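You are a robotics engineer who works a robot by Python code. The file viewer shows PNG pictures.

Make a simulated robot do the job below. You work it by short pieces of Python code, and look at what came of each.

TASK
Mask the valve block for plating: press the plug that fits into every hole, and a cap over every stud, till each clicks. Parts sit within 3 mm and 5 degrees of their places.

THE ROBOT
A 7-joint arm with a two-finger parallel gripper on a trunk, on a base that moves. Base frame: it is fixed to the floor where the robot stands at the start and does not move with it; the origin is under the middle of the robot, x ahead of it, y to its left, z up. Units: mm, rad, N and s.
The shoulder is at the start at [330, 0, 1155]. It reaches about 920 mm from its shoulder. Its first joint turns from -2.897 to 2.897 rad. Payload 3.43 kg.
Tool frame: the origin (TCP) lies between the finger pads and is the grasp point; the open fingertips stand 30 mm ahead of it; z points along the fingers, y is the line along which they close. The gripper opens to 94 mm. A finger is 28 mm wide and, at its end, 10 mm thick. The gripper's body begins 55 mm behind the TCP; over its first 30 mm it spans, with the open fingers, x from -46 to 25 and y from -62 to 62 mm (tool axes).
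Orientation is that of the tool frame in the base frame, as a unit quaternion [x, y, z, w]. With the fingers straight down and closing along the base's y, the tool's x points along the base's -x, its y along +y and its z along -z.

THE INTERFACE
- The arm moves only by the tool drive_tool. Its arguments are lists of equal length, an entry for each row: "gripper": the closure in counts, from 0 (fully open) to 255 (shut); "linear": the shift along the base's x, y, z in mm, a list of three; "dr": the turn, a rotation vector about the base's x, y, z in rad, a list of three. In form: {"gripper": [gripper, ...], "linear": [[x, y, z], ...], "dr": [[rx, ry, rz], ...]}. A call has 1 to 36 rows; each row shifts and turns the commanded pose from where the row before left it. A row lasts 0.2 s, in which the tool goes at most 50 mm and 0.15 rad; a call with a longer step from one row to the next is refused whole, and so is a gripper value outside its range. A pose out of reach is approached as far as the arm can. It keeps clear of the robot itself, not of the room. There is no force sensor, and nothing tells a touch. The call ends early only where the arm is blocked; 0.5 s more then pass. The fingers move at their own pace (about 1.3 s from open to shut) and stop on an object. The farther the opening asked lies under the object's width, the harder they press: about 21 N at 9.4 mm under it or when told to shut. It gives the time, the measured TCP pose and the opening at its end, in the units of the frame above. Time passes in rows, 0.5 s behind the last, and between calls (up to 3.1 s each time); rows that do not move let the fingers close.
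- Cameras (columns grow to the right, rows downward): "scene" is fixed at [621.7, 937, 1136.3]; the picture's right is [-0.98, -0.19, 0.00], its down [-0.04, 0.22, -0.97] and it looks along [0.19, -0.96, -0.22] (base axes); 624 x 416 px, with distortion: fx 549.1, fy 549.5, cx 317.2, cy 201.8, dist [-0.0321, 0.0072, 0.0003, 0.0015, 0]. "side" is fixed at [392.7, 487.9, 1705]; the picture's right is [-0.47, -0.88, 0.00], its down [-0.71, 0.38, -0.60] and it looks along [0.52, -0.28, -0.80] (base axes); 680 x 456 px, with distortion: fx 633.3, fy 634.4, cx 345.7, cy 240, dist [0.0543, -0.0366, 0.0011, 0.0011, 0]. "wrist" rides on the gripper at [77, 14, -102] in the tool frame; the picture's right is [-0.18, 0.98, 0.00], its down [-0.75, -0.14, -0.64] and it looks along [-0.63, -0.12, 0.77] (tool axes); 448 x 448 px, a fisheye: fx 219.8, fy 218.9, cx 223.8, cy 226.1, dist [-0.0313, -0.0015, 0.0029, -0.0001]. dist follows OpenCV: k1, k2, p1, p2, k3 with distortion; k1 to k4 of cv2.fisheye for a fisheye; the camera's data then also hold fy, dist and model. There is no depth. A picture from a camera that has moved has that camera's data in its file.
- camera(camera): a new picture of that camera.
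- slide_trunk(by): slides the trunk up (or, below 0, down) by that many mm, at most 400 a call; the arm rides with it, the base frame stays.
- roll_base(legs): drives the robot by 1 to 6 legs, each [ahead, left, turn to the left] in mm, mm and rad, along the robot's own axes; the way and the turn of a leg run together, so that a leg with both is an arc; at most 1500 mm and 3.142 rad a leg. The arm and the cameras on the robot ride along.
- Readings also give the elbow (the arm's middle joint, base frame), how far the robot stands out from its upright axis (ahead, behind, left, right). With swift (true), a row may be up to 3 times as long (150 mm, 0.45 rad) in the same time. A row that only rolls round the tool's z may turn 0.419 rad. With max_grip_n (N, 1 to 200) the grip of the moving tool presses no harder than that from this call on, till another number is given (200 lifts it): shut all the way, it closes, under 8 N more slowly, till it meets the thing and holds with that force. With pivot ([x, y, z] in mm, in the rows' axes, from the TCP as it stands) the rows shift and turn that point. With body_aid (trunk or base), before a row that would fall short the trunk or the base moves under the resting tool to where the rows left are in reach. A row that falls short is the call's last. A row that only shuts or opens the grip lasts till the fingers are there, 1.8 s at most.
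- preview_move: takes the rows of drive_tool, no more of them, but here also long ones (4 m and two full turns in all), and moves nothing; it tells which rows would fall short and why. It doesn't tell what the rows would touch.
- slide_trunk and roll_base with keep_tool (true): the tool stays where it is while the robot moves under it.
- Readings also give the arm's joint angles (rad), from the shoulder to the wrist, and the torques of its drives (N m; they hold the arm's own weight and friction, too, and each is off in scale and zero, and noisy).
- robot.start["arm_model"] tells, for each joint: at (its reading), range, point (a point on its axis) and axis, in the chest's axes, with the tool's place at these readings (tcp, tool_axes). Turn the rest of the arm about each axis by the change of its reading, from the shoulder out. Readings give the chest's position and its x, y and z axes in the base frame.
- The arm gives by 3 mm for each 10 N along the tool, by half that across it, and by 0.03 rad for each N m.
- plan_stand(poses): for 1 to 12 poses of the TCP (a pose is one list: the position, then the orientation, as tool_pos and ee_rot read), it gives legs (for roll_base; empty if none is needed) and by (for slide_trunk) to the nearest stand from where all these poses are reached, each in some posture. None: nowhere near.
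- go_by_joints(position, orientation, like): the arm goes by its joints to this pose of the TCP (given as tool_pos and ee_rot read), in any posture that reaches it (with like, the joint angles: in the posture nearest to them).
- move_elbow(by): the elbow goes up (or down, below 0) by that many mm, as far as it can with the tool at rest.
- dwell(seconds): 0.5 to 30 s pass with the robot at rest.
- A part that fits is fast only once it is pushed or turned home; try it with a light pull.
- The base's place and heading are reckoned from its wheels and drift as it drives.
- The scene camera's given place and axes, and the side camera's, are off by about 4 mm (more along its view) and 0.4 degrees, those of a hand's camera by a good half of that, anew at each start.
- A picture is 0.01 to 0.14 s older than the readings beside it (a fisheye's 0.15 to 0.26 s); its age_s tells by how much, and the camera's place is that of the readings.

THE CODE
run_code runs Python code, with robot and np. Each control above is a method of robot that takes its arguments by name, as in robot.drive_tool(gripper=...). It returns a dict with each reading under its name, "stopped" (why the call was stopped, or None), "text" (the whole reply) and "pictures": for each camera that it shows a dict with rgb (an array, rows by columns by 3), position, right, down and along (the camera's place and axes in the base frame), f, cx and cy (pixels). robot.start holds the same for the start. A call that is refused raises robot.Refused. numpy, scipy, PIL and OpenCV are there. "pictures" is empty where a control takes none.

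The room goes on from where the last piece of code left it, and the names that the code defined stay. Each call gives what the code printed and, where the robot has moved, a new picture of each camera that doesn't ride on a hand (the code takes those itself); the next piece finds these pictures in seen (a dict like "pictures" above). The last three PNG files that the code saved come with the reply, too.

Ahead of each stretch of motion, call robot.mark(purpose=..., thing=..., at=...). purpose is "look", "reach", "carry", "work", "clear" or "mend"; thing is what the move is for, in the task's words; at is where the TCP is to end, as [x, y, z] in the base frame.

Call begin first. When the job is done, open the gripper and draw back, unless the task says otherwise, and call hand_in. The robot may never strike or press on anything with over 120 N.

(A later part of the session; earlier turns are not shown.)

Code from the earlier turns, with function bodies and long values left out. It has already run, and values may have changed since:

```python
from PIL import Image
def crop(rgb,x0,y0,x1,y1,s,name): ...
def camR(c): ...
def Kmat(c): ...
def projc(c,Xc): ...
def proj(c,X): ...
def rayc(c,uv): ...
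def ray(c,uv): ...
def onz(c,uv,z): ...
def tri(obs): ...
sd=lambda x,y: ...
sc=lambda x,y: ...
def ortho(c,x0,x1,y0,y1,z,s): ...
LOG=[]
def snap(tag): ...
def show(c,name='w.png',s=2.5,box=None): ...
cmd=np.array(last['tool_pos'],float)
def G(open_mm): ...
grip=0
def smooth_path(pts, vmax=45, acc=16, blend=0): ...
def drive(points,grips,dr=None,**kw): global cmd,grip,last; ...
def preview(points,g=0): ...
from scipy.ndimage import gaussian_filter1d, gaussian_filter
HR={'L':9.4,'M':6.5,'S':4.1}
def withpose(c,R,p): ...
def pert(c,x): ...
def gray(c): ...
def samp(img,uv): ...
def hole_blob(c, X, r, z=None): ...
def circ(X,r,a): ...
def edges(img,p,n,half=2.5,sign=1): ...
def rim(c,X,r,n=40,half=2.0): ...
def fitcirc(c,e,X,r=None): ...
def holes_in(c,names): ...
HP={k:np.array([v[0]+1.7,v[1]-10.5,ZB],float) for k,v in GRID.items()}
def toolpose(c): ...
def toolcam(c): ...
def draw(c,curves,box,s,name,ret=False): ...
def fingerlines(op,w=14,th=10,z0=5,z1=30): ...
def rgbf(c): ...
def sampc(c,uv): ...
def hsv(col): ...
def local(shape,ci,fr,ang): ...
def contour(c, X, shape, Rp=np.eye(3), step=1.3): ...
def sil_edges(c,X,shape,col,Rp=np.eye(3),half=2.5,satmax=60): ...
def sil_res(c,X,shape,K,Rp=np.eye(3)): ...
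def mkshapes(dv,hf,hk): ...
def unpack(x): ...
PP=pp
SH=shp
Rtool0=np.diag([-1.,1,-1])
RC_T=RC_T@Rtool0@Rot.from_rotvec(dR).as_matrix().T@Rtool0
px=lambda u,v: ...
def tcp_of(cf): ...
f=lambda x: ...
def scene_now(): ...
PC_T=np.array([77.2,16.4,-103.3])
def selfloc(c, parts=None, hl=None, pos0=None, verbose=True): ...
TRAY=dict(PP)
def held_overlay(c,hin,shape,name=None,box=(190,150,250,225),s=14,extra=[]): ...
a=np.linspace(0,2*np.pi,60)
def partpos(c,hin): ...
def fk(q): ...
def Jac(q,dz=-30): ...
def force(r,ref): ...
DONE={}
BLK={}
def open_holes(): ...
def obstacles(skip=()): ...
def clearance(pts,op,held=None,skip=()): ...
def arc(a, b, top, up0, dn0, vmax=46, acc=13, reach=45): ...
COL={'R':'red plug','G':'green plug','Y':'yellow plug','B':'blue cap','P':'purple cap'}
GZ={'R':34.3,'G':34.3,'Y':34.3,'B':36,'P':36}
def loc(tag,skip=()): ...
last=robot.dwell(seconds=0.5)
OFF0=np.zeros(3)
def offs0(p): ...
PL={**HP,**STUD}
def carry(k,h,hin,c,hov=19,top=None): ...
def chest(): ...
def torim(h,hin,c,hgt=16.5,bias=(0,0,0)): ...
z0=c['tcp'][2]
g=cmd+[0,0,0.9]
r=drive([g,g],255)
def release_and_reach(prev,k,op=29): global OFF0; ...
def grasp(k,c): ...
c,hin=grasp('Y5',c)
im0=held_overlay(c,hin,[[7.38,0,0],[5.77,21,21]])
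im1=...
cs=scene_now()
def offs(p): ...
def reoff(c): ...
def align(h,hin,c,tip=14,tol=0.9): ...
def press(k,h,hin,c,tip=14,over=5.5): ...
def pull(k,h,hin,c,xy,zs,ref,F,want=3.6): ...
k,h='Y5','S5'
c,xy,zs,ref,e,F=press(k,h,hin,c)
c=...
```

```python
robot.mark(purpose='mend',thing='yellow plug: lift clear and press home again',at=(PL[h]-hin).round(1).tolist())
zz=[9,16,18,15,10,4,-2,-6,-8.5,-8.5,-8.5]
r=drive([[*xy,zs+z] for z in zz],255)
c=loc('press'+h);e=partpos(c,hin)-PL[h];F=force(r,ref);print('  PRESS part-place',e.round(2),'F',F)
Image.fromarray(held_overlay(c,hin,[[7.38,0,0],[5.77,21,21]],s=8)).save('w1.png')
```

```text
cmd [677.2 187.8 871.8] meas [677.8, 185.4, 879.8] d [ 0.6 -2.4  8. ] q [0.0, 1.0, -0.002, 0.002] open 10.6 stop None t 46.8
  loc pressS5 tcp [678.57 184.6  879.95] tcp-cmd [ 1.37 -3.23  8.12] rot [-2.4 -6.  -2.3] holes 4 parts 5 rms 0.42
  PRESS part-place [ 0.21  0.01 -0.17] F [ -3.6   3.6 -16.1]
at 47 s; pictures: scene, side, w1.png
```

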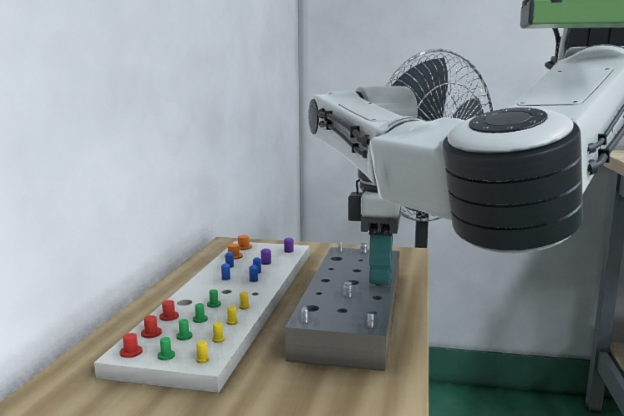

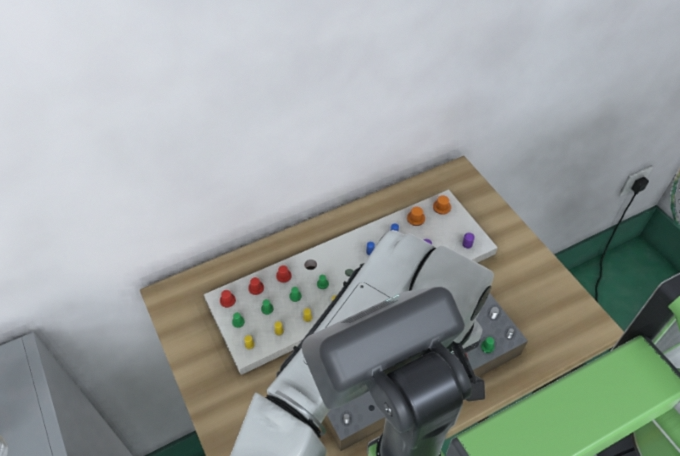

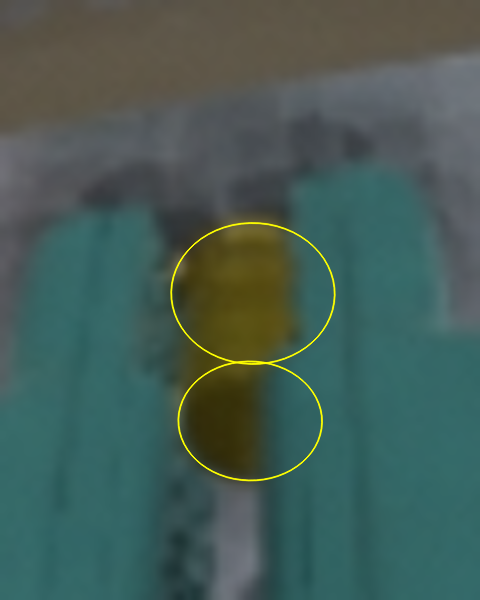

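```python
robot.mark(purpose='work',thing='light pull to check yellow plug',at=(PL[h]-hin).round(1).tolist())
z0=c['tcp'][2]
g=cmd+[0,0,-F[2]*.3]
r=drive([cmd+(g-cmd)*.6,g,g],255)
for it in range(6):
    c=loc('pull'+h);rise=c['tcp'][2]-z0;F=force(r,ref)
    print('  PULL rise',round(rise,2),'part-place',(partpos(c,hin)-PL[h]).round(2),'F',F,r['joint torques'])
    if rise>.4 or F[2]>2.6: break
    g=cmd+[0,0,max(.5,(3-F[2])*.25)];r=drive([g,g],255)
```

```text
cmd [677.2 187.8 876.7] meas [677.8, 185.4, 879.8] d [ 0.6 -2.4  3.1] q [0.0, 1.0, -0.002, 0.002] open 10.6 stop None t 47.5
  loc pullS5 tcp [678.58 184.62 879.94] tcp-cmd [ 1.38 -3.2   3.28] rot [-2.9 -5.8 -2.9] holes 4 parts 5 rms 0.42
  PULL rise -0.01 part-place [ 0.21  0.03 -0.18] F [-3.   3.5 -8.2] [-1.51, 14.51, -3.5, 1.26, -0.61, -1.15, -0.17]
cmd [677.2 187.8 879.5] meas [677.8, 185.4, 879.8] d [ 0.6 -2.4  0.3] q [0.0, 1.0, -0.002, 0.002] open 10.6 stop None t 48.0
  loc pullS5 tcp [678.57 184.62 879.96] tcp-cmd [ 1.37 -3.2   0.51] rot [-2.8 -5.5 -3. ] holes 4 parts 5 rms 0.43
  PULL rise 0.02 part-place [ 0.19  0.03 -0.16] F [-2.8  3.2 -0.5] [-1.68, 15.38, -5.46, 1.99, -1.08, -1.06, -0.15]
cmd [677.2 187.8 880.3] meas [677.8, 185.4, 879.8] d [ 0.6 -2.4 -0.5] q [0.0, 1.0, -0.002, 0.002] open 10.6 stop None t 48.5
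  loc pullS5 tcp [678.56 184.62 879.96] tcp-cmd [ 1.36 -3.21 -0.37] rot [-2.6 -5.5 -2.9] holes 4 parts 5 rms 0.42
  PULL rise 0.01 part-place [ 0.19  0.03 -0.16] F [-2.9  3.2  3.3] [-1.65, 15.7, -6.41, 2.05, -1.35, -1.07, -0.19]
at 49 s; pictures: scene, side
```

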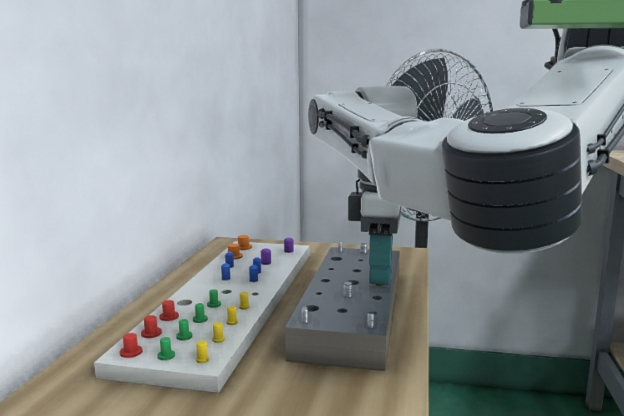

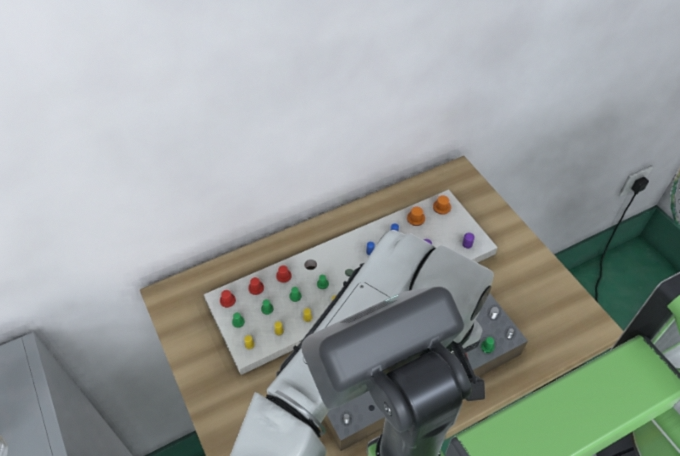

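```python
DONE['Y5']='S5';BLK['Y5']=HP['S5'].copy()
def pull(k,h,hin,c,ref,F):
    robot.mark(purpose='work',thing='light pull to check '+COL[k[0]],at=(PL[h]-hin).round(1).tolist())
    z0=c['tcp'][2]
    g=cmd+[0,0,(min(-F[2],20)-2)*.3]
    r=drive([cmd+(g-cmd)*.7,g],255)
    for it in range(5):
        c=loc('pull'+h);rise=c['tcp'][2]-z0;F=force(r,ref);z0=min(z0,c['tcp'][2])
        print('  PULL rise',round(rise,2),'part-place',(partpos(c,hin)-PL[h]).round(2),'F',F)
        if rise>.4 or F[2]>2.2 or it==4: break
        g=cmd+[0,0,max(.4,(3.2-F[2])*.27)];r=drive([g,g],255)
    ok=rise<.4 and F[2]>2.2
    if ok: DONE[k]=h;BLK[k]=PL[h].copy()
    return c,ok
TILES=[]
def cycle(prev,k,h):
    global c,hin,xy,zs,ref,e,F
    c=release_and_reach(prev,k)
    c,hin=grasp(k,c)
    sh=[[SH[k[0]][0][0],0,0],[SH[k[0]][1][0],21,21]]
    t0=held_overlay(c,hin,sh,s=7)
    c=carry(k,h,hin,c,hov=19.5)
    t1=held_overlay(c,hin,sh,s=7,extra=[(proj(c['fit'],circ(PL[h],HR[h[0]],a)),(0,255,255),True)])
    c=align(h,hin,c)
    c,xy,zs,ref,e,F=press(k,h,hin,c)
    ok=False
    if e[2]<.6 and F[2]<-11: c,ok=pull(k,h,hin,c,ref,F)
    t2=held_overlay(c,hin,sh,s=7)
    Image.fromarray(np.clip(np.hstack([t0,t1,t2])*1.3,0,255).astype(np.uint8)).save('c_%s.png'%k)
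    print('==',k,h,'OK' if ok else 'NOT OK');return ok
ok=cycle('Y5','G4','M4')
```

```text
clear (np.float64(6.5), 'Y5') 912 11
cmd [677.2 187.8 880.3] meas [677.6, 187.5, 881.5] d [ 0.4 -0.3  1.2] q [0.0, 1.0, -0.002, 0.002] open 28.7 stop None t 49.5
cmd [907.  246.4 854.2] meas [907.6, 248.0, 855.6] d [0.6 1.6 1.4] q [0.001, 1.0, -0.002, 0.002] open 28.7 stop None t 52.1
  elbow [638.6, 440.8, 1074.4]
  loc atG4 tcp [906.8  245.21 857.05] tcp-cmd [-0.24 -1.21  2.81] rot [-2.9 -3.  -2.7] holes 0 parts 19 rms 0.44
  err [-0.74  0.99  2.51]
cmd [907.  245.4 851.7] meas [907.1, 246.5, 852.2] d [0.1 1.1 0.5] q [0.001, 1.0, -0.002, 0.002] open 18.7 stop None t 53.2
  loc gripG4 tcp [907.55 244.21 851.74] tcp-cmd [ 0.51 -1.21  0.  ] rot [-2.5 -3.8 -2.4] holes 0 parts 18 rms 0.42
  hin [ -0.13   0.09 -32.5 ]
Traceback (most recent call last):
  File "code42", line 32, in <module>
    ok=cycle('Y5','G4','M4')
  File "code42", line 20, in cycle
    c,hin=grasp(k,c)
          ~~~~~^^^^^
  File "code38", line 30, in grasp
    assert abs(r['opening']-(2*SH[k[0]][-1 if k[0] in 'RGY' else 0][0]-.9))<1.5,r['opening']
           ^^^^^^^^^^^^^^^^^^^^^^^^^^^^^^^^^^^^^^^^^^^^^^^^^^^^^^^^^^^^^^^^^^^^
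AssertionError: 18.7
at 53 s; pictures: scene, side
```

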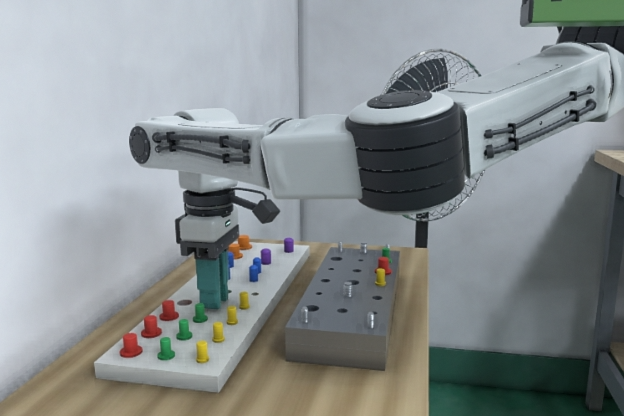

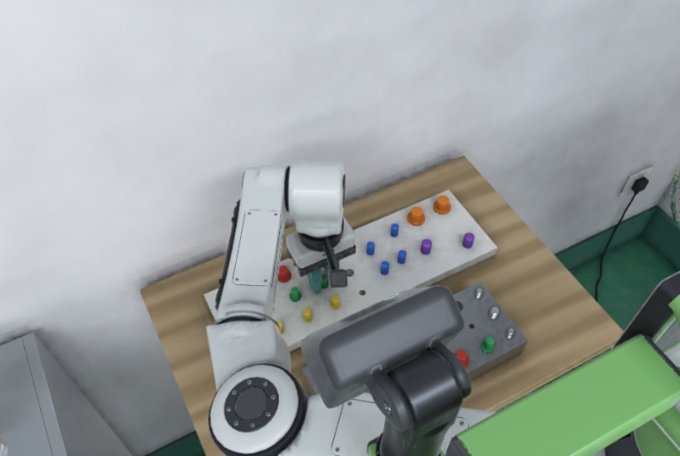

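```python
GZ.update(R=36.5,G=36.5,Y=36.5)
k,h='G4','M4'
robot.mark(purpose='mend',thing='green plug: grip the knob instead of the flange',at=(TRAY[k]+[0,0,36.5]).round(1).tolist())
g=cmd+[0,0,4]
r=drive([cmd,g,g,g,g],[G(24),G(24),G(24),255,255])
c=loc('grip'+k,skip=(k,));hin=(c['Rt']@Rtool0).T@(TRAY[k]-c['tcp']);print(hin)
sh=[[SH[k[0]][0][0],0,0],[SH[k[0]][1][0],21,21]]
Image.fromarray(held_overlay(c,hin,sh,s=10)).save('w1.png')
def grasp(k,c):
    tgt=TRAY[k]+[0,0,GZ[k[0]]];e=tgt-c['tcp']
    assert np.abs(e).max()<6.5,e
    if abs(e[0])<2.5: e[0]=0
    if abs(e[1])<.4: e[1]=0
    if -3.5<e[2]<1.2: e[2]=0
    if e[2]<0: e[2]+=2.5
    goal=cmd+e
    if np.abs(e).max()>0: r=drive([goal,goal,goal],[grip,255,255])
    else: r=drive([goal,goal],[255,255])
    c=loc('grip'+k,skip=(k,))
    hin=(c['Rt']@Rtool0).T@(TRAY[k]-c['tcp']);print('  hin',hin.round(2))
    hin[1]=0
    assert abs(r['opening']-(2*SH[k[0]][-1 if k[0] in 'RGY' else 0][0]-.9))<1.5,r['opening']
    return c,hin
```

```text
cmd [907.  245.4 855.7] meas [908.3, 245.6, 856.9] d [1.3 0.2 1.2] q [0.001, 1.0, -0.002, 0.002] open 10.7 stop None t 55.4
  loc gripG4 tcp [907.3  243.27 856.04] tcp-cmd [ 0.26 -2.15  0.3 ] rot [-2.8 -4.3 -2.4] holes 0 parts 18 rms 0.38
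[  0.08    1.048 -36.797]
at 55 s; pictures: scene, side, w1.png
```

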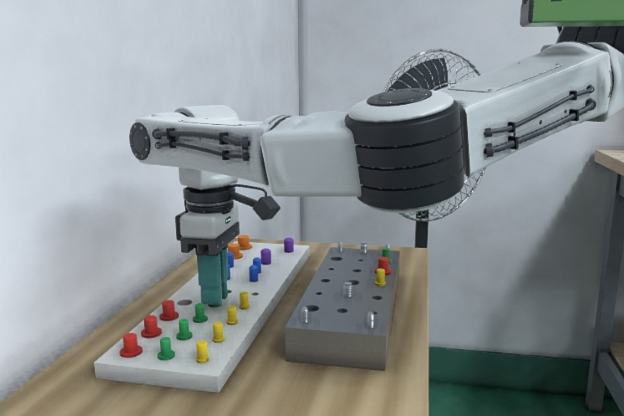

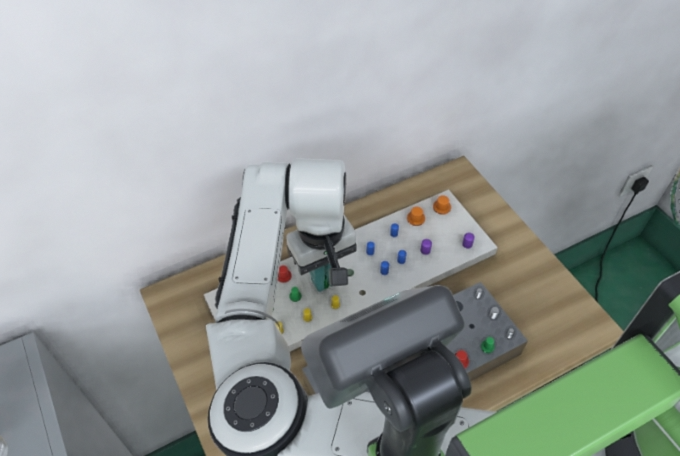

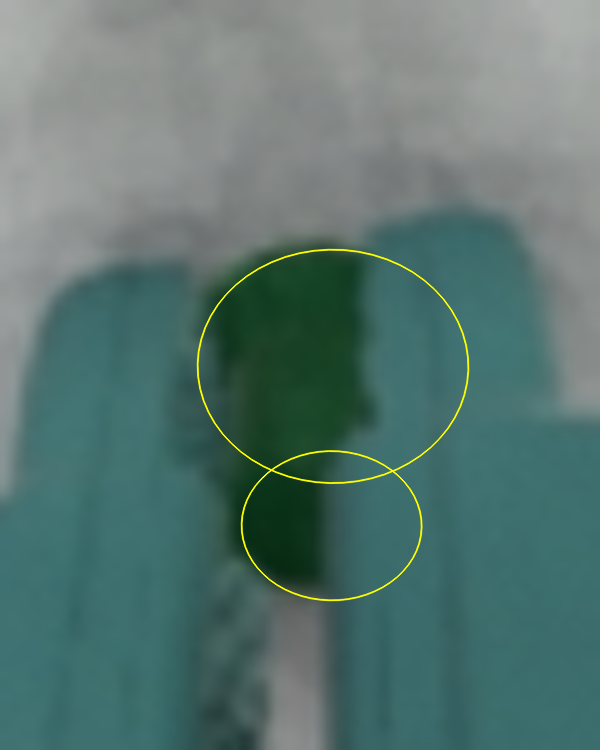

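```python
def edge_x(c,hin,r_,z,far,phis):
    # x shift (mm) of the held part from one arc of its outline
    tc=withpose(c,RC_T@Rtool0,Rtool0@PC_T)   # camera in an upright frame at the TCP
    an=np.radians(phis) if far else np.pi-np.radians(phis)
    L=circ(hin+[0,0,z],r_,an);p=proj(tc,L);d=proj(tc,L+[1,0,0])-p;s_=np.linalg.norm(d,axis=1)
    n=d/s_[:,None]*(1 if far else -1)
    t=np.arange(-6,6.01,.125);prof=sampc(c,p[:,None,:]+n[:,None,:]*t[None,:,None]).mean(0)
    g=np.linalg.norm(np.gradient(gaussian_filter1d(prof,3,axis=0,mode='nearest'),t,axis=0),axis=1);g[np.abs(t)>3.6]=0
    i=np.argmax(g);ci,co=prof[i-16],prof[i+16];al=(prof-ci)@(co-ci)/((co-ci)@(co-ci))
    tt=np.interp(.5,np.maximum.accumulate(al[i-12:i+13]),t[i-12:i+13])
    return round(tt/s_.mean()*(1 if far else -1),2)
def byt(tag,n=0): return [c_ for c_ in LOG if c_['tag']==tag][n]
for tag,k_,hn in [('hoverL4','R',[0.16,0,-34.2]),('rimL4','R',[0.16,0,-34.2]),('gripG5','G',[1.4,0,-35.22]),('hoverM5','G',[1.4,0,-35.22]),('rimM5','G',[1.4,0,-35.22]),('gripY5','Y',[-1.07,0,-35.6]),('hoverS5','Y',[-1.07,0,-35.6]),('rimS5','Y',[-1.07,0,-35.6])]:
    c_=byt(tag);hn=np.array(hn)
    print(tag,'far',edge_x(c_,hn,SH[k_][1][0],21,True,[-22,-17,-12,-7]),'flange',edge_x(c_,hn,SH[k_][0][0],0,False,[-10,-5,0,5,10]))
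hin[1]=0
print('now',edge_x(c,hin,SH['G'][1][0],21,True,[-22,-17,-12,-7]),edge_x(c,hin,SH['G'][0][0],0,False,[-10,-5,0,5,10]))
```

```text
hoverL4 far 0.07 flange -1.98
rimL4 far 0.07 flange -1.89
gripG5 far -0.44 flange 0.07
hoverM5 far -0.24 flange 1.52
rimM5 far -0.23 flange -2.18
gripY5 far 0.13 flange 0.17
hoverS5 far 0.05 flange 1.43
rimS5 far -0.01 flange 1.46
now -1.03 -0.73
at 55 s; pictures: none, as the robot has not moved
```

```python
FB={'R':0.0,'G':-0.3,'Y':0.05}
def refine_hin(k,c,hin):
    f1=edge_x(c,hin,SH[k[0]][1][0],21,True,[-22,-17,-12,-7])-FB[k[0]]
    f2=edge_x(c,hin,SH[k[0]][0][0],0,False,[-10,-5,0,5,10])-0.1
    print('  in-hand dx far/flange',round(f1,2),round(f2,2))
    assert abs(f1-f2)<1.0
    return hin+[(f1+f2)/2,0,0]
def finish(k,h):
    global c,hin,xy,zs,ref,e,F
    hin=refine_hin(k,c,hin)
    sh=[[SH[k[0]][0][0],0,0],[SH[k[0]][1][0],21,21]]
    t0=held_overlay(c,hin,sh,s=7)
    c=carry(k,h,hin,c,hov=20)
    t1=held_overlay(c,hin,sh,s=7,extra=[(proj(c['fit'],circ(PL[h],HR[h[0]],a)),(0,255,255),True)])
    f1=edge_x(c,hin,SH[k[0]][1][0],21,True,[-22,-17,-12,-7])-FB[k[0]];print('  far edge at hover',round(f1,2))
    ok=False
    if abs(f1)<.9:
        c=align(h,hin,c)
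        c,xy,zs,ref,e,F=press(k,h,hin,c)
        if e[2]<.6 and F[2]<-11: c,ok=pull(k,h,hin,c,ref,F)
    t2=held_overlay(c,hin,sh,s=7)
    Image.fromarray(np.clip(np.hstack([t0,t1,t2])*1.3,0,255).astype(np.uint8)).save('c_%s.png'%k)
    print('==',k,h,'OK' if ok else 'NOT OK');return ok
def cycle(prev,k,h):
    global c,hin
    c=release_and_reach(prev,k)
    c,hin=grasp(k,c)
    return finish(k,h)
def align(h,hin,c,tip=14,tol=0.9):
    for it in range(3):
        e=partpos(c,hin)-PL[h]
        if np.hypot(*e[:2])<tol: break
        hg=min(e[2],tip+4) if e[2]>tip+2.5 else tip+2.5
        goal=cmd+(PL[h]+[0,0,hg]-partpos(c,hin))
        r=drive([goal,goal,goal] if np.linalg.norm(goal-cmd)<5 else [cmd+(goal-cmd)*[.7,.7,.6],goal,goal],255)
        c=loc('rim'+h);c['tq']=r['joint torques'];print('  part-place',(partpos(c,hin)-PL[h]).round(2))
    return c
ok=finish('G4','M4')
```

```text
in-hand dx far/flange -0.73 -0.83
clear (np.float64(9.7), 'l1') top 926 11
cmd [677.9 236.7 901. ] meas [677.6, 236.0, 901.1] d [-0.3 -0.7  0.1] q [0.001, 1.0, -0.001, 0.001] open 10.7 stop None t 57.9
  elbow [506.1, 515.1, 1075.7] [-0.85, 15.27, -6.94, 1.58, -0.88, -0.03, -0.18]
  loc hoverM4 tcp [677.17 233.67 904.38] tcp-cmd [-0.73 -3.03  3.39] rot [-3.2 -5.5 -4. ] holes 4 parts 3 rms 0.75
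  part-place [-1.03 -0.95 23.08]
  far edge at hover 0.03
cmd [678.9 237.6 895.9] meas [678.6, 236.8, 897.0] d [-0.3 -0.8  1.1] q [0.001, 1.0, 0.0, -0.001] open 10.7 stop None t 58.6
  loc rimM4 tcp [678.09 234.99 898.25] tcp-cmd [-0.84 -2.65  2.34] rot [-1.7 -3.6 -3.1] holes 7 parts 3 rms 0.62
  part-place [-0.18  0.43 16.95]
cmd [679.1 237.2 873.5] meas [679.0, 236.1, 880.5] d [-0.1 -1.1  7. ] q [0.002, 1.0, -0.003, -0.001] open 10.7 stop None t 60.4
  loc pressM4 tcp [678.81 234.71 879.62] tcp-cmd [-0.3  -2.51  6.16] rot [-4.3 -3.  -5.1] holes 4 parts 3 rms 0.6
  PRESS part-place [ 0.52  0.05 -1.68] F [  2.5   2.3 -16.8]
cmd [679.1 237.2 877.9] meas [679.0, 236.1, 880.5] d [-0.1 -1.1  2.6] q [0.001, 1.0, -0.003, -0.001] open 10.7 stop None t 60.9
  loc pullM4 tcp [678.82 234.76 879.61] tcp-cmd [-0.29 -2.45  1.71] rot [-5.7 -2.7 -4.7] holes 4 parts 3 rms 0.74
  PULL rise -0.01 part-place [ 0.52  0.05 -1.69] F [ 2.   3.2 -5.3]
cmd [679.1 237.2 880.2] meas [679.0, 236.1, 880.5] d [-0.1 -1.1  0.3] q [0.001, 1.0, -0.003, -0.001] open 10.7 stop None t 61.4
  loc pullM4 tcp [678.81 234.75 879.63] tcp-cmd [-0.3  -2.46 -0.56] rot [-5.5 -2.9 -4.5] holes 4 parts 3 rms 0.77
  PULL rise 0.02 part-place [ 0.51  0.05 -1.67] F [ 2.3  2.9 -1.7]
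cmd [679.1 237.2 881.5] meas [679.0, 236.1, 880.5] d [-0.1 -1.1 -1. ] q [0.001, 1.0, -0.003, -0.001] open 10.7 stop None t 61.9
  loc pullM4 tcp [678.81 234.76 879.62] tcp-cmd [-0.3  -2.45 -1.9 ] rot [-5.4 -3.4 -4.8] holes 4 parts 3 rms 0.65
  PULL rise 0.01 part-place [ 0.53  0.07 -1.68] F [2.4 3.1 4.6]
== G4 M4 OK
at 62 s; pictures: scene, side, c_G4.png
```

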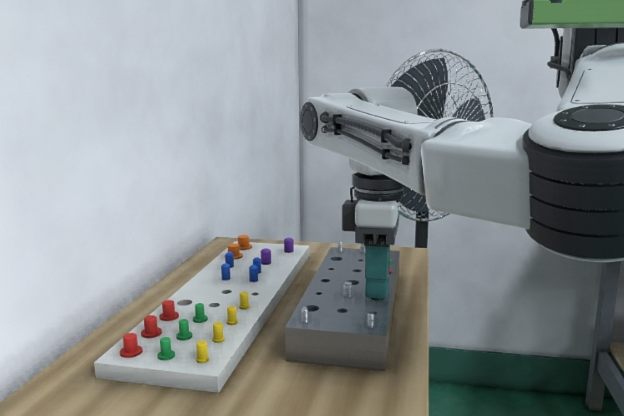

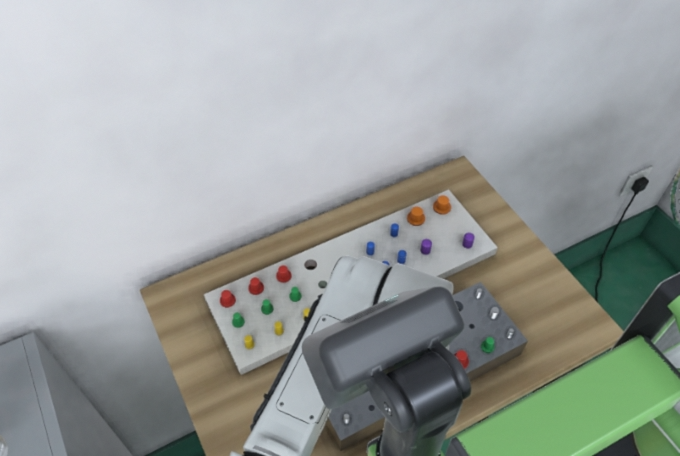

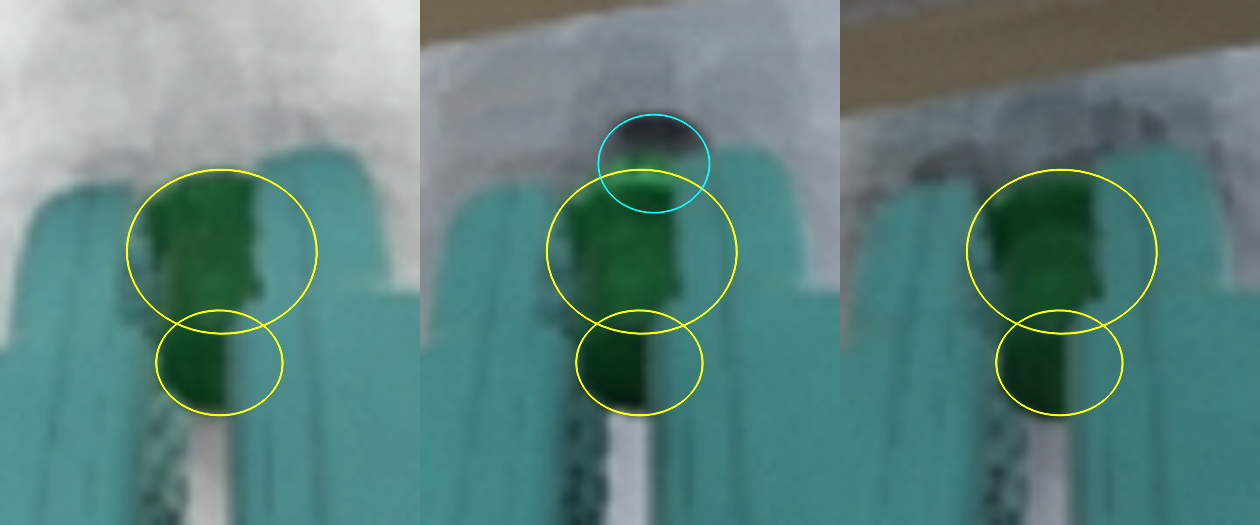

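```python
def pull(k,h,hin,c,ref,F):
    robot.mark(purpose='work',thing='light pull to check '+COL[k[0]],at=(PL[h]-hin).round(1).tolist())
    z0=c['tcp'][2]
    g=cmd+[0,0,(min(-F[2],20)-.5)*.3]
    r=drive([cmd+(g-cmd)*.7,g],255)
    for it in range(5):
        c=loc('pull'+h);rise=c['tcp'][2]-z0;F=force(r,ref);z0=min(z0,c['tcp'][2])
        print('  PULL rise',round(rise,2),'part-place',(partpos(c,hin)-PL[h]).round(2),'F',F)
        if rise>.4 or F[2]>2.1 or it==4: break
        g=cmd+[0,0,max(.4,(3.2-F[2])*(.27 if F[2]<-3 else .22))];r=drive([g,g],255)
    ok=rise<.4 and F[2]>2.1
    if ok: DONE[k]=h;BLK[k]=PL[h].copy()
    return c,ok
ok=cycle('G4','Y3','S4')
if ok: ok=cycle('Y3','G3','M2')
```

```text
clear (np.float64(6.8), 'G4') 912 10
cmd [679.1 237.2 881.5] meas [679.0, 237.1, 881.8] d [-0.1 -0.1  0.3] q [0.001, 1.0, 0.0, 0.001] open 28.5 stop None t 62.9
cmd [862.1 296.4 855.4] meas [861.3, 296.0, 855.0] d [-0.8 -0.4 -0.4] q [0.001, 1.0, 0.0, 0.001] open 28.5 stop None t 65.5
  elbow [587.2, 480.6, 1071.7]
  loc atY3 tcp [862.37 293.75 855.59] tcp-cmd [ 0.3  -2.69  0.15] rot [-0.8 -2.6 -4.9] holes 3 parts 15 rms 0.51
  err [-0.2  -0.49 -0.15]
cmd [862.1 296.9 855.4] meas [860.3, 298.2, 856.9] d [-1.8  1.3  1.5] q [0.001, 1.0, 0.0, 0.001] open 10.5 stop None t 66.8
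  loc gripY3 tcp [861.56 294.92 855.66] tcp-cmd [-0.51 -2.01  0.22] rot [-0.5 -3.2 -4.3] holes 3 parts 13 rms 0.38
  hin [  0.9   -0.66 -36.42]
  in-hand dx far/flange -0.16 -0.05
clear (np.float64(19.2), 's2') top 910 9
cmd [676.4 286.7 900.6] meas [676.1, 287.7, 900.1] d [-0.3  1.  -0.5] q [0.001, 1.0, -0.001, -0.001] open 10.5 stop None t 69.0
  elbow [451.7, 529.5, 1083.5] [0.08, 15.63, -7.22, 1.7, -0.9, -0.04, -0.22]
  loc hoverS4 tcp [675.79 285.83 901.72] tcp-cmd [-0.61 -0.87  1.1 ] rot [ 0.1 -2.  -3. ] holes 6 parts 5 rms 0.63
  part-place [-1.04  1.33 20.8 ]
  far edge at hover -0.04
cmd [677.4 285.4 897.8] meas [676.9, 285.3, 898.0] d [-0.5 -0.1  0.2] q [0.001, 1.0, -0.001, -0.001] open 10.5 stop None t 69.7
  loc rimS4 tcp [677.3  283.35 897.4 ] tcp-cmd [-0.15 -2.01 -0.43] rot [-1.7  0.2 -3.1] holes 6 parts 5 rms 0.68
  part-place [ 0.38 -1.21 16.48]
cmd [677.1 286.6 897.8] meas [678.1, 286.4, 899.1] d [ 1.  -0.2  1.3] q [0.001, 1.0, -0.001, -0.001] open 10.5 stop None t 70.4
  loc rimS4 tcp [677.16 284.35 898.2 ] tcp-cmd [ 0.1  -2.22  0.35] rot [-1.2 -2.  -3. ] holes 6 parts 5 rms 0.68
  part-place [ 0.33 -0.19 17.28]
cmd [676.7 286.8 875.1] meas [677.8, 287.3, 880.5] d [1.1 0.5 5.4] q [0.002, 1.0, -0.001, -0.001] open 10.5 stop None t 72.1
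  loc pressS4 tcp [676.98 284.56 880.73] tcp-cmd [ 0.25 -2.2   5.66] rot [-2.5 -0.7 -4.6] holes 4 parts 5 rms 0.7
  PRESS part-place [ 0.1  -0.03 -0.2 ] F [  2.9   0.2 -15.5]
cmd [676.7 286.8 879.6] meas [677.8, 287.4, 880.5] d [1.1 0.6 0.9] q [0.002, 1.0, -0.001, -0.001] open 10.5 stop None t 72.6
  loc pullS4 tcp [677.04 284.59 880.64] tcp-cmd [ 0.3  -2.18  1.07] rot [-3.5 -0.4 -5.3] holes 4 parts 5 rms 0.7
  PULL rise -0.08 part-place [ 0.14 -0.04 -0.28] F [-0.4  2.9  0.5]
cmd [676.7 286.8 880.2] meas [677.9, 287.3, 880.5] d [1.2 0.5 0.3] q [0.002, 1.0, -0.001, -0.002] open 10.5 stop None t 73.1
  loc pullS4 tcp [676.96 284.62 880.74] tcp-cmd [ 0.22 -2.14  0.58] rot [-3.4 -0.  -5.3] holes 4 parts 5 rms 0.75
  PULL rise 0.1 part-place [ 0.05 -0.01 -0.18] F [2.1 1.3 0.5]
cmd [676.7 286.8 880.8] meas [677.9, 287.3, 880.5] d [ 1.2  0.5 -0.3] q [0.002, 1.0, -0.001, -0.002] open 10.5 stop None t 73.6
  loc pullS4 tcp [677.04 284.55 880.67] tcp-cmd [ 0.31 -2.21 -0.09] rot [-3.1  0.9 -5.2] holes 4 parts 5 rms 0.75
  PULL rise 0.03 part-place [ 0.1  -0.06 -0.25] F [2.2 1.3 1. ]
cmd [676.7 286.8 881.2] meas [677.9, 287.4, 880.5] d [ 1.2  0.6 -0.7] q [0.002, 1.0, -0.001, -0.001] open 10.5 stop None t 74.1
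  loc pullS4 tcp [677.04 284.57 880.68] tcp-cmd [ 0.3  -2.2  -0.57] rot [-2.9  0.5 -5.4] holes 4 parts 5 rms 0.71
  PULL rise 0.03 part-place [ 0.11 -0.04 -0.25] F [1.5 2.8 3.7]
== Y3 S4 OK
clear (np.float64(8.5), 'Y3') 912 11
cmd [676.7 286.8 881.2] meas [676.6, 287.3, 882.4] d [-0.1  0.5  1.2] q [0.002, 1.0, -0.001, 0.001] open 28.7 stop None t 75.1
cmd [907.  296.5 855.4] meas [907.3, 298.1, 856.5] d [0.3 1.6 1.1] q [0.003, 1.0, -0.001, 0.0] open 28.7 stop None t 77.7
  elbow [617.2, 457.4, 1076.0]
  loc atG3 tcp [907.98 296.79 857.08] tcp-cmd [1.03 0.28 1.64] rot [-1.9 -1.7 -5. ] holes 0 parts 16 rms 0.51
  err [0.53 2.48 1.34]
cmd [907.  294.  855.4] meas [906.7, 295.2, 855.4] d [-0.3  1.2 -0. ] q [0.003, 1.0, 0.0, 0.0] open 10.5 stop None t 78.8
  loc gripG3 tcp [906.85 292.94 856.34] tcp-cmd [-0.11 -1.09  0.9 ] rot [-0.5 -3.2 -4.8] holes 0 parts 14 rms 0.42
  hin [  0.48   1.39 -37.1 ]
  in-hand dx far/flange -0.06 0.22
clear (np.float64(20.5), 'Y3') top 911 9
cmd [716.6 286.7 901.3] meas [715.6, 285.9, 901.4] d [-1.  -0.8  0.1] q [0.003, 1.0, -0.001, 0.0] open 10.5 stop None t 81.2
  elbow [486.8, 519.6, 1082.1] [0.12, 16.83, -8.13, 1.0, -1.05, -0.12, -0.15]
  loc hoverM2 tcp [715.41 284.87 901.21] tcp-cmd [-1.22 -1.83 -0.09] rot [-0.1 -3.7 -4.4] holes 6 parts 6 rms 0.73
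  part-place [-1.59  0.36 19.62]
  far edge at hover -0.1
cmd [718.2 286.3 899.7] meas [716.9, 286.0, 898.6] d [-1.3 -0.3 -1.1] q [0.003, 1.0, -0.001, 0.0] open 10.5 stop None t 81.9
  loc rimM2 tcp [717.7  284.12 898.81] tcp-cmd [-0.53 -2.22 -0.87] rot [-1.8 -2.5 -4.4] holes 6 parts 6 rms 0.76
  part-place [ 0.65 -0.45 17.21]
cmd [717.6 286.8 877. ] meas [716.0, 286.0, 882.3] d [-1.6 -0.8  5.3] q [0.003, 1.0, -0.003, -0.002] open 10.5 stop None t 83.6
  loc pressM2 tcp [717.07 284.58 881.58] tcp-cmd [-0.5  -2.21  4.61] rot [-5.1 -0.9 -5. ] holes 6 parts 6 rms 0.74
  PRESS part-place [-0.03 -0.11 -0.02] F [  3.2   2.6 -10.5]
== G3 M2 NOT OK
at 84 s; pictures: scene, side, c_Y3.png, c_G3.png
```

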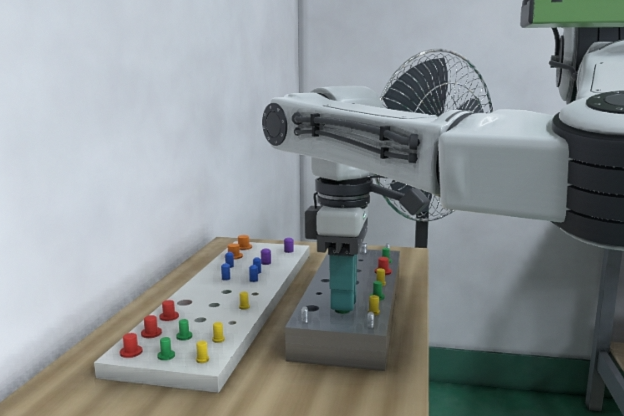

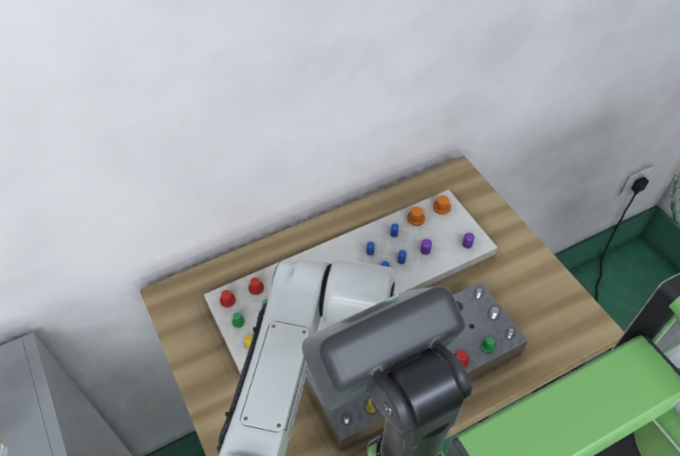

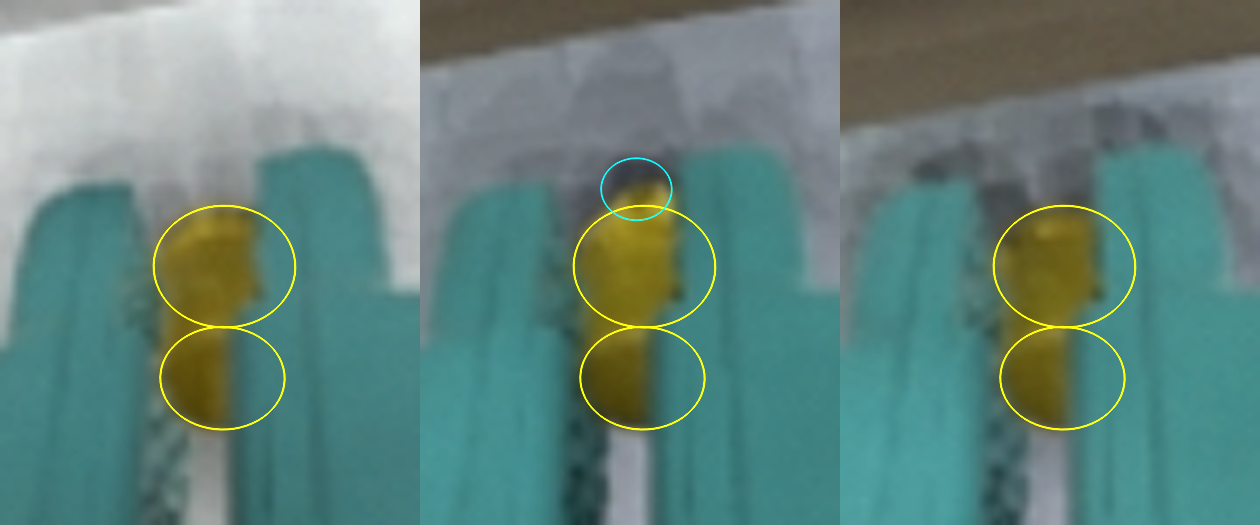

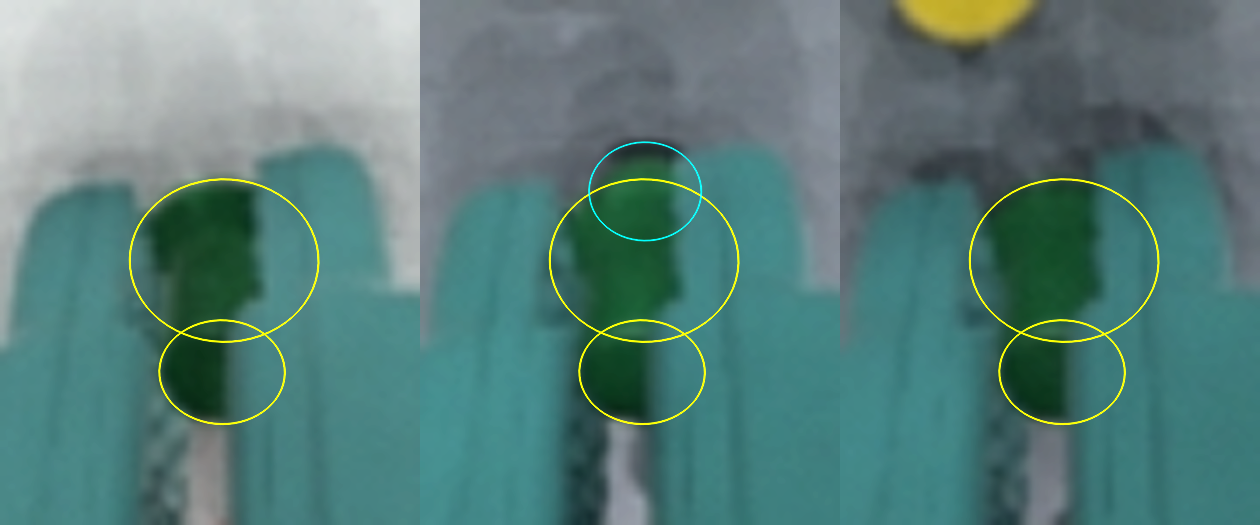

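```python
MEAN=np.array([0,-2.0,0.4]);SHR=np.array([.45,.25,.5])
def offs(p): return MEAN
def press_more(h,hin,c,ref,e,F):
    for it in range(2):
        if F[2]<-13.5 or e[2]>2.5: break
        g=cmd+[0,0,-(17.5+F[2])*.3];r=drive([g,g,g],255)
        c=loc('press'+h);e=partpos(c,hin)-PL[h];F=force(r,ref);print('  PRESS part-place',e.round(2),'F',F)
    return c,e,F
def align(h,hin,c,tip=14,tol=0.9):
    for it in range(3):
        e=partpos(c,hin)-PL[h]
        drift=(MEAN-(c['tcp']-c['cmd']))*SHR if it==0 else np.zeros(3)
        if np.hypot(*e[:2])<tol and np.hypot(*drift[:2])<.45: break
        hg=min(e[2],tip+3.5) if e[2]>tip+2.5 else tip+2.5
        goal=cmd+(PL[h]+[0,0,hg]-partpos(c,hin))-drift
        r=drive([goal,goal,goal] if np.linalg.norm(goal-cmd)<5 else [cmd+(goal-cmd)*[.7,.7,.6],goal,goal],255)
        c=loc('rim'+h);c['tq']=r['joint torques'];print('  part-place',(partpos(c,hin)-PL[h]).round(2))
    return c
def grasp(k,c):
    tgt=TRAY[k]+[0,0,GZ[k[0]]];e=tgt-c['tcp']
    assert np.abs(e).max()<6.5,e
    e[1]-=(MEAN-(c['tcp']-c['cmd']))[1]*SHR[1]
    if abs(e[0])<2.5: e[0]=0
    if abs(e[1])<.55: e[1]=0
    if -3.5<e[2]<1.2: e[2]=0
    if e[2]<0: e[2]+=2.5
    goal=cmd+e
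    if np.abs(e).max()>0: r=drive([goal,goal,goal],[grip,255,255])
    else: r=drive([goal,goal],[255,255])
    c=loc('grip'+k,skip=(k,))
    hin=(c['Rt']@Rtool0).T@(TRAY[k]-c['tcp']);print('  hin',hin.round(2))
    hin[1]=0
    assert abs(r['opening']-(2*SH[k[0]][-1 if k[0] in 'RGY' else 0][0]-.9))<1.5,r['opening']
    return c,hin
def finish(k,h):
    global c,hin,xy,zs,ref,e,F
    hin=refine_hin(k,c,hin)
    sh=[[SH[k[0]][0][0],0,0],[SH[k[0]][1][0],21,21]]
    t0=held_overlay(c,hin,sh,s=7)
    c=carry(k,h,hin,c,hov=20)
    t1=held_overlay(c,hin,sh,s=7,extra=[(proj(c['fit'],circ(PL[h],HR[h[0]],a)),(0,255,255),True)])
    f1=edge_x(c,hin,SH[k[0]][1][0],21,True,[-22,-17,-12,-7])-FB[k[0]];print('  far edge at hover',round(f1,2))
    ok=False
    if abs(f1)<.9:
        c=align(h,hin,c)
        c,xy,zs,ref,e,F=press(k,h,hin,c,over=6.2)
        c,e,F=press_more(h,hin,c,ref,e,F)
        if e[2]<.6 and F[2]<-12: c,ok=pull(k,h,hin,c,ref,F)
    t2=held_overlay(c,hin,sh,s=7)
    Image.fromarray(np.clip(np.hstack([t0,t1,t2])*1.3,0,255).astype(np.uint8)).save('c_%s.png'%k)
    print('==',k,h,'OK' if ok else 'NOT OK');return ok
k,h='G3','M2'
c,e,F=press_more(h,hin,c,ref,e,F)
c,ok=pull(k,h,hin,c,ref,F);print(ok)
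if ok: ok=cycle('G3','R3','L3')
```

```text
cmd [717.6 286.8 874.9] meas [716.0, 286.0, 882.3] d [-1.6 -0.8  7.4] q [0.003, 1.0, -0.003, -0.001] open 10.5 stop None t 84.3
  loc pressM2 tcp [717.08 284.59 881.6 ] tcp-cmd [-0.5  -2.2   6.73] rot [-4.7 -1.9 -5.3] holes 6 parts 6 rms 0.73
  PRESS part-place [ 0.01 -0.09  0.01] F [  2.8   2.6 -17.5]
cmd [717.6 286.8 880. ] meas [716.1, 286.0, 882.3] d [-1.5 -0.8  2.3] q [0.002, 1.0, -0.002, -0.003] open 10.5 stop None t 84.9
  loc pullM2 tcp [717.1  284.58 881.6 ] tcp-cmd [-0.47 -2.22  1.63] rot [-3.7 -1.  -4. ] holes 6 parts 6 rms 0.77
  PULL rise -0.0 part-place [-0.   -0.06  0.  ] F [ 5.7  1.5 -2.7]
cmd [717.6 286.8 881.3] meas [716.1, 285.9, 882.3] d [-1.5 -0.9  1. ] q [0.002, 1.0, -0.002, -0.002] open 10.5 stop None t 85.4
  loc pullM2 tcp [717.11 284.56 881.71] tcp-cmd [-0.47 -2.24  0.45] rot [-2.6  0.2 -3.6] holes 6 parts 6 rms 0.73
  PULL rise 0.12 part-place [-0.04 -0.04  0.12] F [ 3.3  0.4 -1.6]
cmd [717.6 286.8 882.3] meas [716.1, 285.9, 882.3] d [-1.5 -0.9 -0. ] q [0.002, 1.0, -0.002, -0.002] open 10.5 stop None t 85.9
  loc pullM2 tcp [717.09 284.55 881.76] tcp-cmd [-0.49 -2.24 -0.57] rot [-1.9 -0.2 -3.8] holes 6 parts 6 rms 0.74
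  PULL rise 0.16 part-place [-0.05 -0.02  0.16] F [2.9 0.6 1. ]
cmd [717.6 286.8 882.8] meas [716.1, 285.9, 882.3] d [-1.5 -0.9 -0.5] q [0.001, 1.0, -0.001, -0.002] open 10.5 stop None t 86.4
  loc pullM2 tcp [717.1  284.54 881.73] tcp-cmd [-0.48 -2.25 -1.08] rot [-1.9 -0.1 -3.8] holes 6 parts 6 rms 0.71
  PULL rise 0.13 part-place [-0.04 -0.03  0.13] F [ 3.3 -1.2  3.7]
True
clear (np.float64(6.8), 'R3') 912 11
cmd [717.6 286.8 882.8] meas [718.0, 285.8, 881.5] d [ 0.4 -1.  -1.3] q [0.002, 1.0, 0.0, -0.001] open 28.7 stop None t 87.4
cmd [952.3 296.3 855.3] meas [952.1, 296.1, 857.0] d [-0.2 -0.2  1.7] q [0.002, 1.0, 0.0, -0.002] open 28.7 stop None t 89.9
  elbow [651.3, 431.5, 1075.6]
  loc atR3 tcp [953.16 292.16 859.8 ] tcp-cmd [ 0.87 -4.09  4.46] rot [-1.7  2.5 -5.4] holes 0 parts 14 rms 0.5
  err [ 0.87 -2.09  4.06]
cmd [952.3 297.8 853.8] meas [953.1, 296.4, 854.2] d [ 0.8 -1.4  0.4] q [0.002, 1.0, 0.0, -0.001] open 14.8 stop None t 91.2
  loc gripR3 tcp [952.33 294.16 854.03] tcp-cmd [ 0.04 -3.66  0.25] rot [-1.7  0.2 -4.6] holes 0 parts 13 rms 0.57
  hin [ -0.04   0.15 -34.79]
  in-hand dx far/flange -0.05 -0.11
clear (np.float64(17.9), 'R2') top 908 11
cmd [717.8 186.5 898.9] meas [717.2, 187.5, 900.8] d [-0.6  1.   1.9] q [0.002, 1.0, 0.0, -0.001] open 14.8 stop None t 94.0
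  elbow [575.7, 485.9, 1079.5] [-0.43, 15.84, -7.57, 1.19, -0.93, -0.03, -0.13]
  loc hoverL3 tcp [717.18 185.27 900.96] tcp-cmd [-0.64 -1.23  2.07] rot [-1.7 -2.  -4.3] holes 5 parts 10 rms 0.81
  part-place [-0.57  0.71 21.67]
  far edge at hover -0.14
cmd [718.1 186.  895.6] meas [718.2, 187.3, 897.0] d [0.1 1.3 1.4] q [0.002, 1.0, 0.0, -0.001] open 14.8 stop None t 94.7
  loc rimL3 tcp [718.63 184.53 897.08] tcp-cmd [ 0.52 -1.45  1.53] rot [-1.4 -0.7 -4.6] holes 5 parts 10 rms 0.74
  part-place [ 0.83 -0.01 17.79]
cmd [717.3 186.  871.6] meas [718.2, 186.2, 879.7] d [0.9 0.2 8.1] q [0.002, 1.0, 0.0, 0.0] open 14.8 stop None t 96.4
  loc pressL3 tcp [717.74 184.58 879.33] tcp-cmd [ 0.47 -1.42  7.77] rot [-2.9 -5.1 -5. ] holes 5 parts 10 rms 0.72
  PRESS part-place [ 0.1  -0.02  0.04] F [ -1.8  -0.9 -21.1]
cmd [717.3 186.  877.4] meas [718.3, 186.2, 879.7] d [1.  0.2 2.3] q [0.002, 1.0, 0.0, 0.0] open 14.8 stop None t 97.0
  loc pullL3 tcp [717.76 184.57 879.32] tcp-cmd [ 0.49 -1.42  1.91] rot [-3.  -5.2 -4.9] holes 5 parts 10 rms 0.71
  PULL rise -0.01 part-place [ 0.12 -0.03  0.03] F [ 0.2 -0.1 -4.1]
cmd [717.3 186.  879.4] meas [718.3, 186.2, 879.7] d [1.  0.2 0.3] q [0.002, 1.0, 0.0, -0.001] open 14.8 stop None t 97.5
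  loc pullL3 tcp [717.81 184.54 879.32] tcp-cmd [ 0.54 -1.46 -0.06] rot [-2.3 -3.5 -4.9] holes 5 parts 10 rms 0.73
  PULL rise -0.0 part-place [ 0.12 -0.04  0.03] F [ 1.5 -2.6 -2.8]
cmd [717.3 186.  880.7] meas [718.3, 186.2, 879.7] d [ 1.   0.2 -1. ] q [0.002, 1.0, 0.001, -0.001] open 14.8 stop None t 98.0
  loc pullL3 tcp [717.81 184.54 879.3 ] tcp-cmd [ 0.55 -1.45 -1.39] rot [-2.2 -3.6 -5. ] holes 5 parts 10 rms 0.72
  PULL rise -0.01 part-place [ 0.12 -0.03  0.02] F [ 1.8 -3.2  0. ]
cmd [717.3 186.  881.4] meas [718.3, 186.1, 879.7] d [ 1.   0.1 -1.7] q [0.002, 1.0, 0.001, -0.001] open 14.8 stop None t 98.5
  loc pullL3 tcp [717.83 184.54 879.32] tcp-cmd [ 0.56 -1.45 -2.08] rot [-2.  -3.2 -5. ] holes 5 parts 10 rms 0.73
  PULL rise 0.02 part-place [ 0.12 -0.02  0.04] F [ 1.3 -2.9  2.8]
== R3 L3 OK
at 99 s; pictures: scene, side, c_R3.png
```

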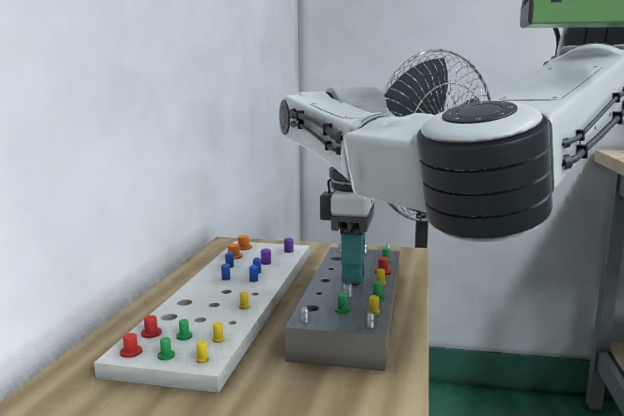

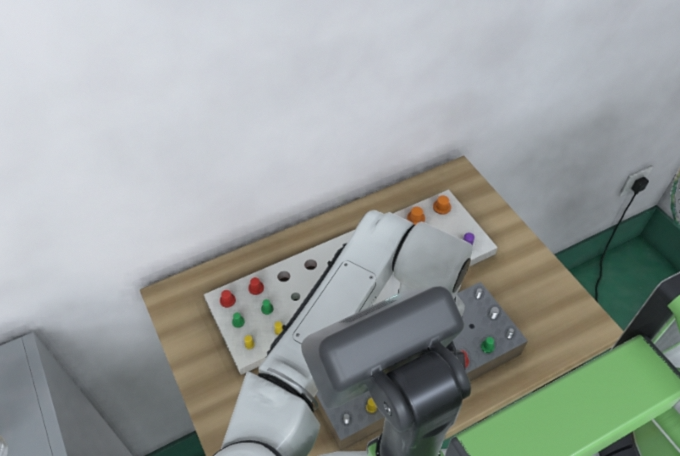

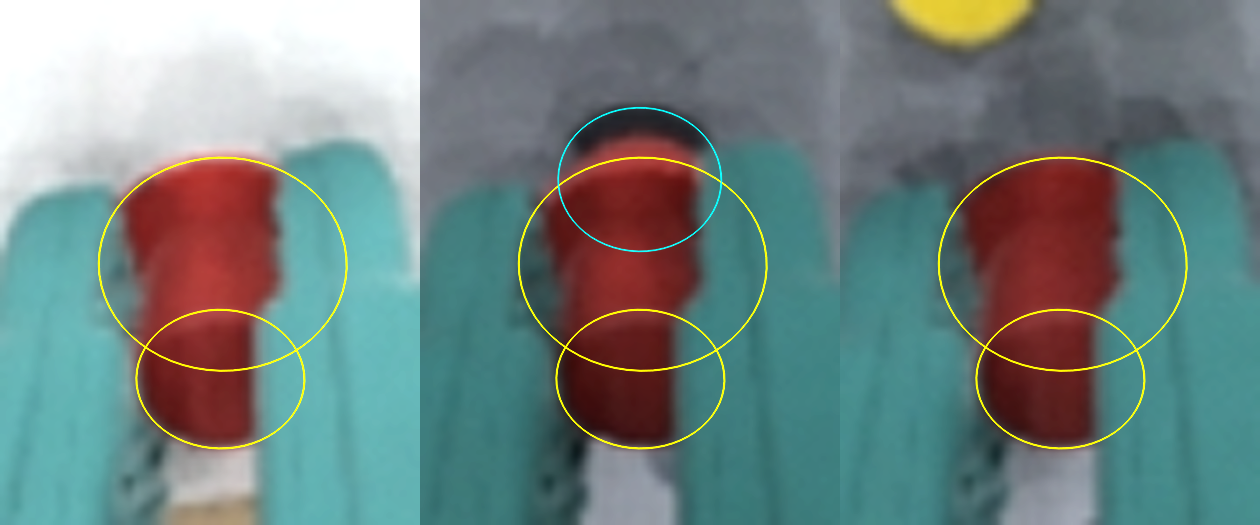

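```python
TH={}
def tray_holes():
    for k_ in PP:
        if k_[0] in 'RGY' and k_ not in TRAY: 
            n={'R':'A','G':'C','Y':'D'}[k_[0]]+'t'+k_;HP[n]=PP[k_].copy()
HR.update(A=10,C=7,D=4.5);tray_holes()
for tag in ('atR3','atG3','gripG3'):
    c_=byt(tag)
    for n in [n for n in HP if n[1]=='t']:
        try:
            o=holes_in(c_['fit'],[n])[n];print(tag,n,(o[1]-HP[n]).round(2),np.round(o[2:],2))
        except Exception as ex: pass
show(byt('atR3'),'w1.png',2)
```

```text
atR3 AtR3 [-1.71  1.59  0.  ] [10.39  0.26  0.44]
atR3 AtR4 [-0.3  -0.09  0.  ] [10.72  0.23  0.78]
atR3 CtG3 [-0.25 -0.02  0.  ] [7.85 0.11 0.87]
atR3 CtG4 [-0.24  0.01  0.  ] [7.86 0.07 0.86]
atR3 CtG5 [-0.21  0.01  0.  ] [7.83 0.09 0.88]
atR3 DtY3 [-0.06  1.    0.  ] [4.67 0.63 0.85]
atR3 DtY5 [-0.26 -0.21  0.  ] [5.38 0.11 0.85]
atG3 AtR3 [-2.42 -0.24  0.  ] [10.82  0.84  0.71]
atG3 AtR4 [15.08 25.97  0.  ] [11.47  0.8   0.33]
atG3 CtG3 [-0.63  0.59  0.  ] [7.51 0.8  0.47]
atG3 CtG4 [-0.29  0.08  0.  ] [7.85 0.14 0.84]
atG3 CtG5 [-0.2   0.09  0.  ] [7.87 0.13 0.87]
atG3 DtY3 [-0.17  0.14  0.  ] [5.36 0.07 0.81]
atG3 DtY5 [-0.26 -0.1   0.  ] [5.34 0.07 0.85]
gripG3 AtR4 [0.87 1.52 0.  ] [12.12  0.09  0.42]
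gripG3 CtG3 [-3.11 -2.53  0.  ] [6.41 0.87 0.72]
gripG3 CtG4 [-0.29  0.06  0.  ] [7.86 0.1  0.85]
gripG3 CtG5 [-0.26  0.16  0.  ] [7.84 0.13 0.87]
gripG3 DtY3 [-0.23  0.09  0.  ] [5.34 0.08 0.82]
gripG3 DtY5 [-0.19 -0.05  0.  ] [5.4  0.08 0.84]
at 99 s; pictures: w1.png
```

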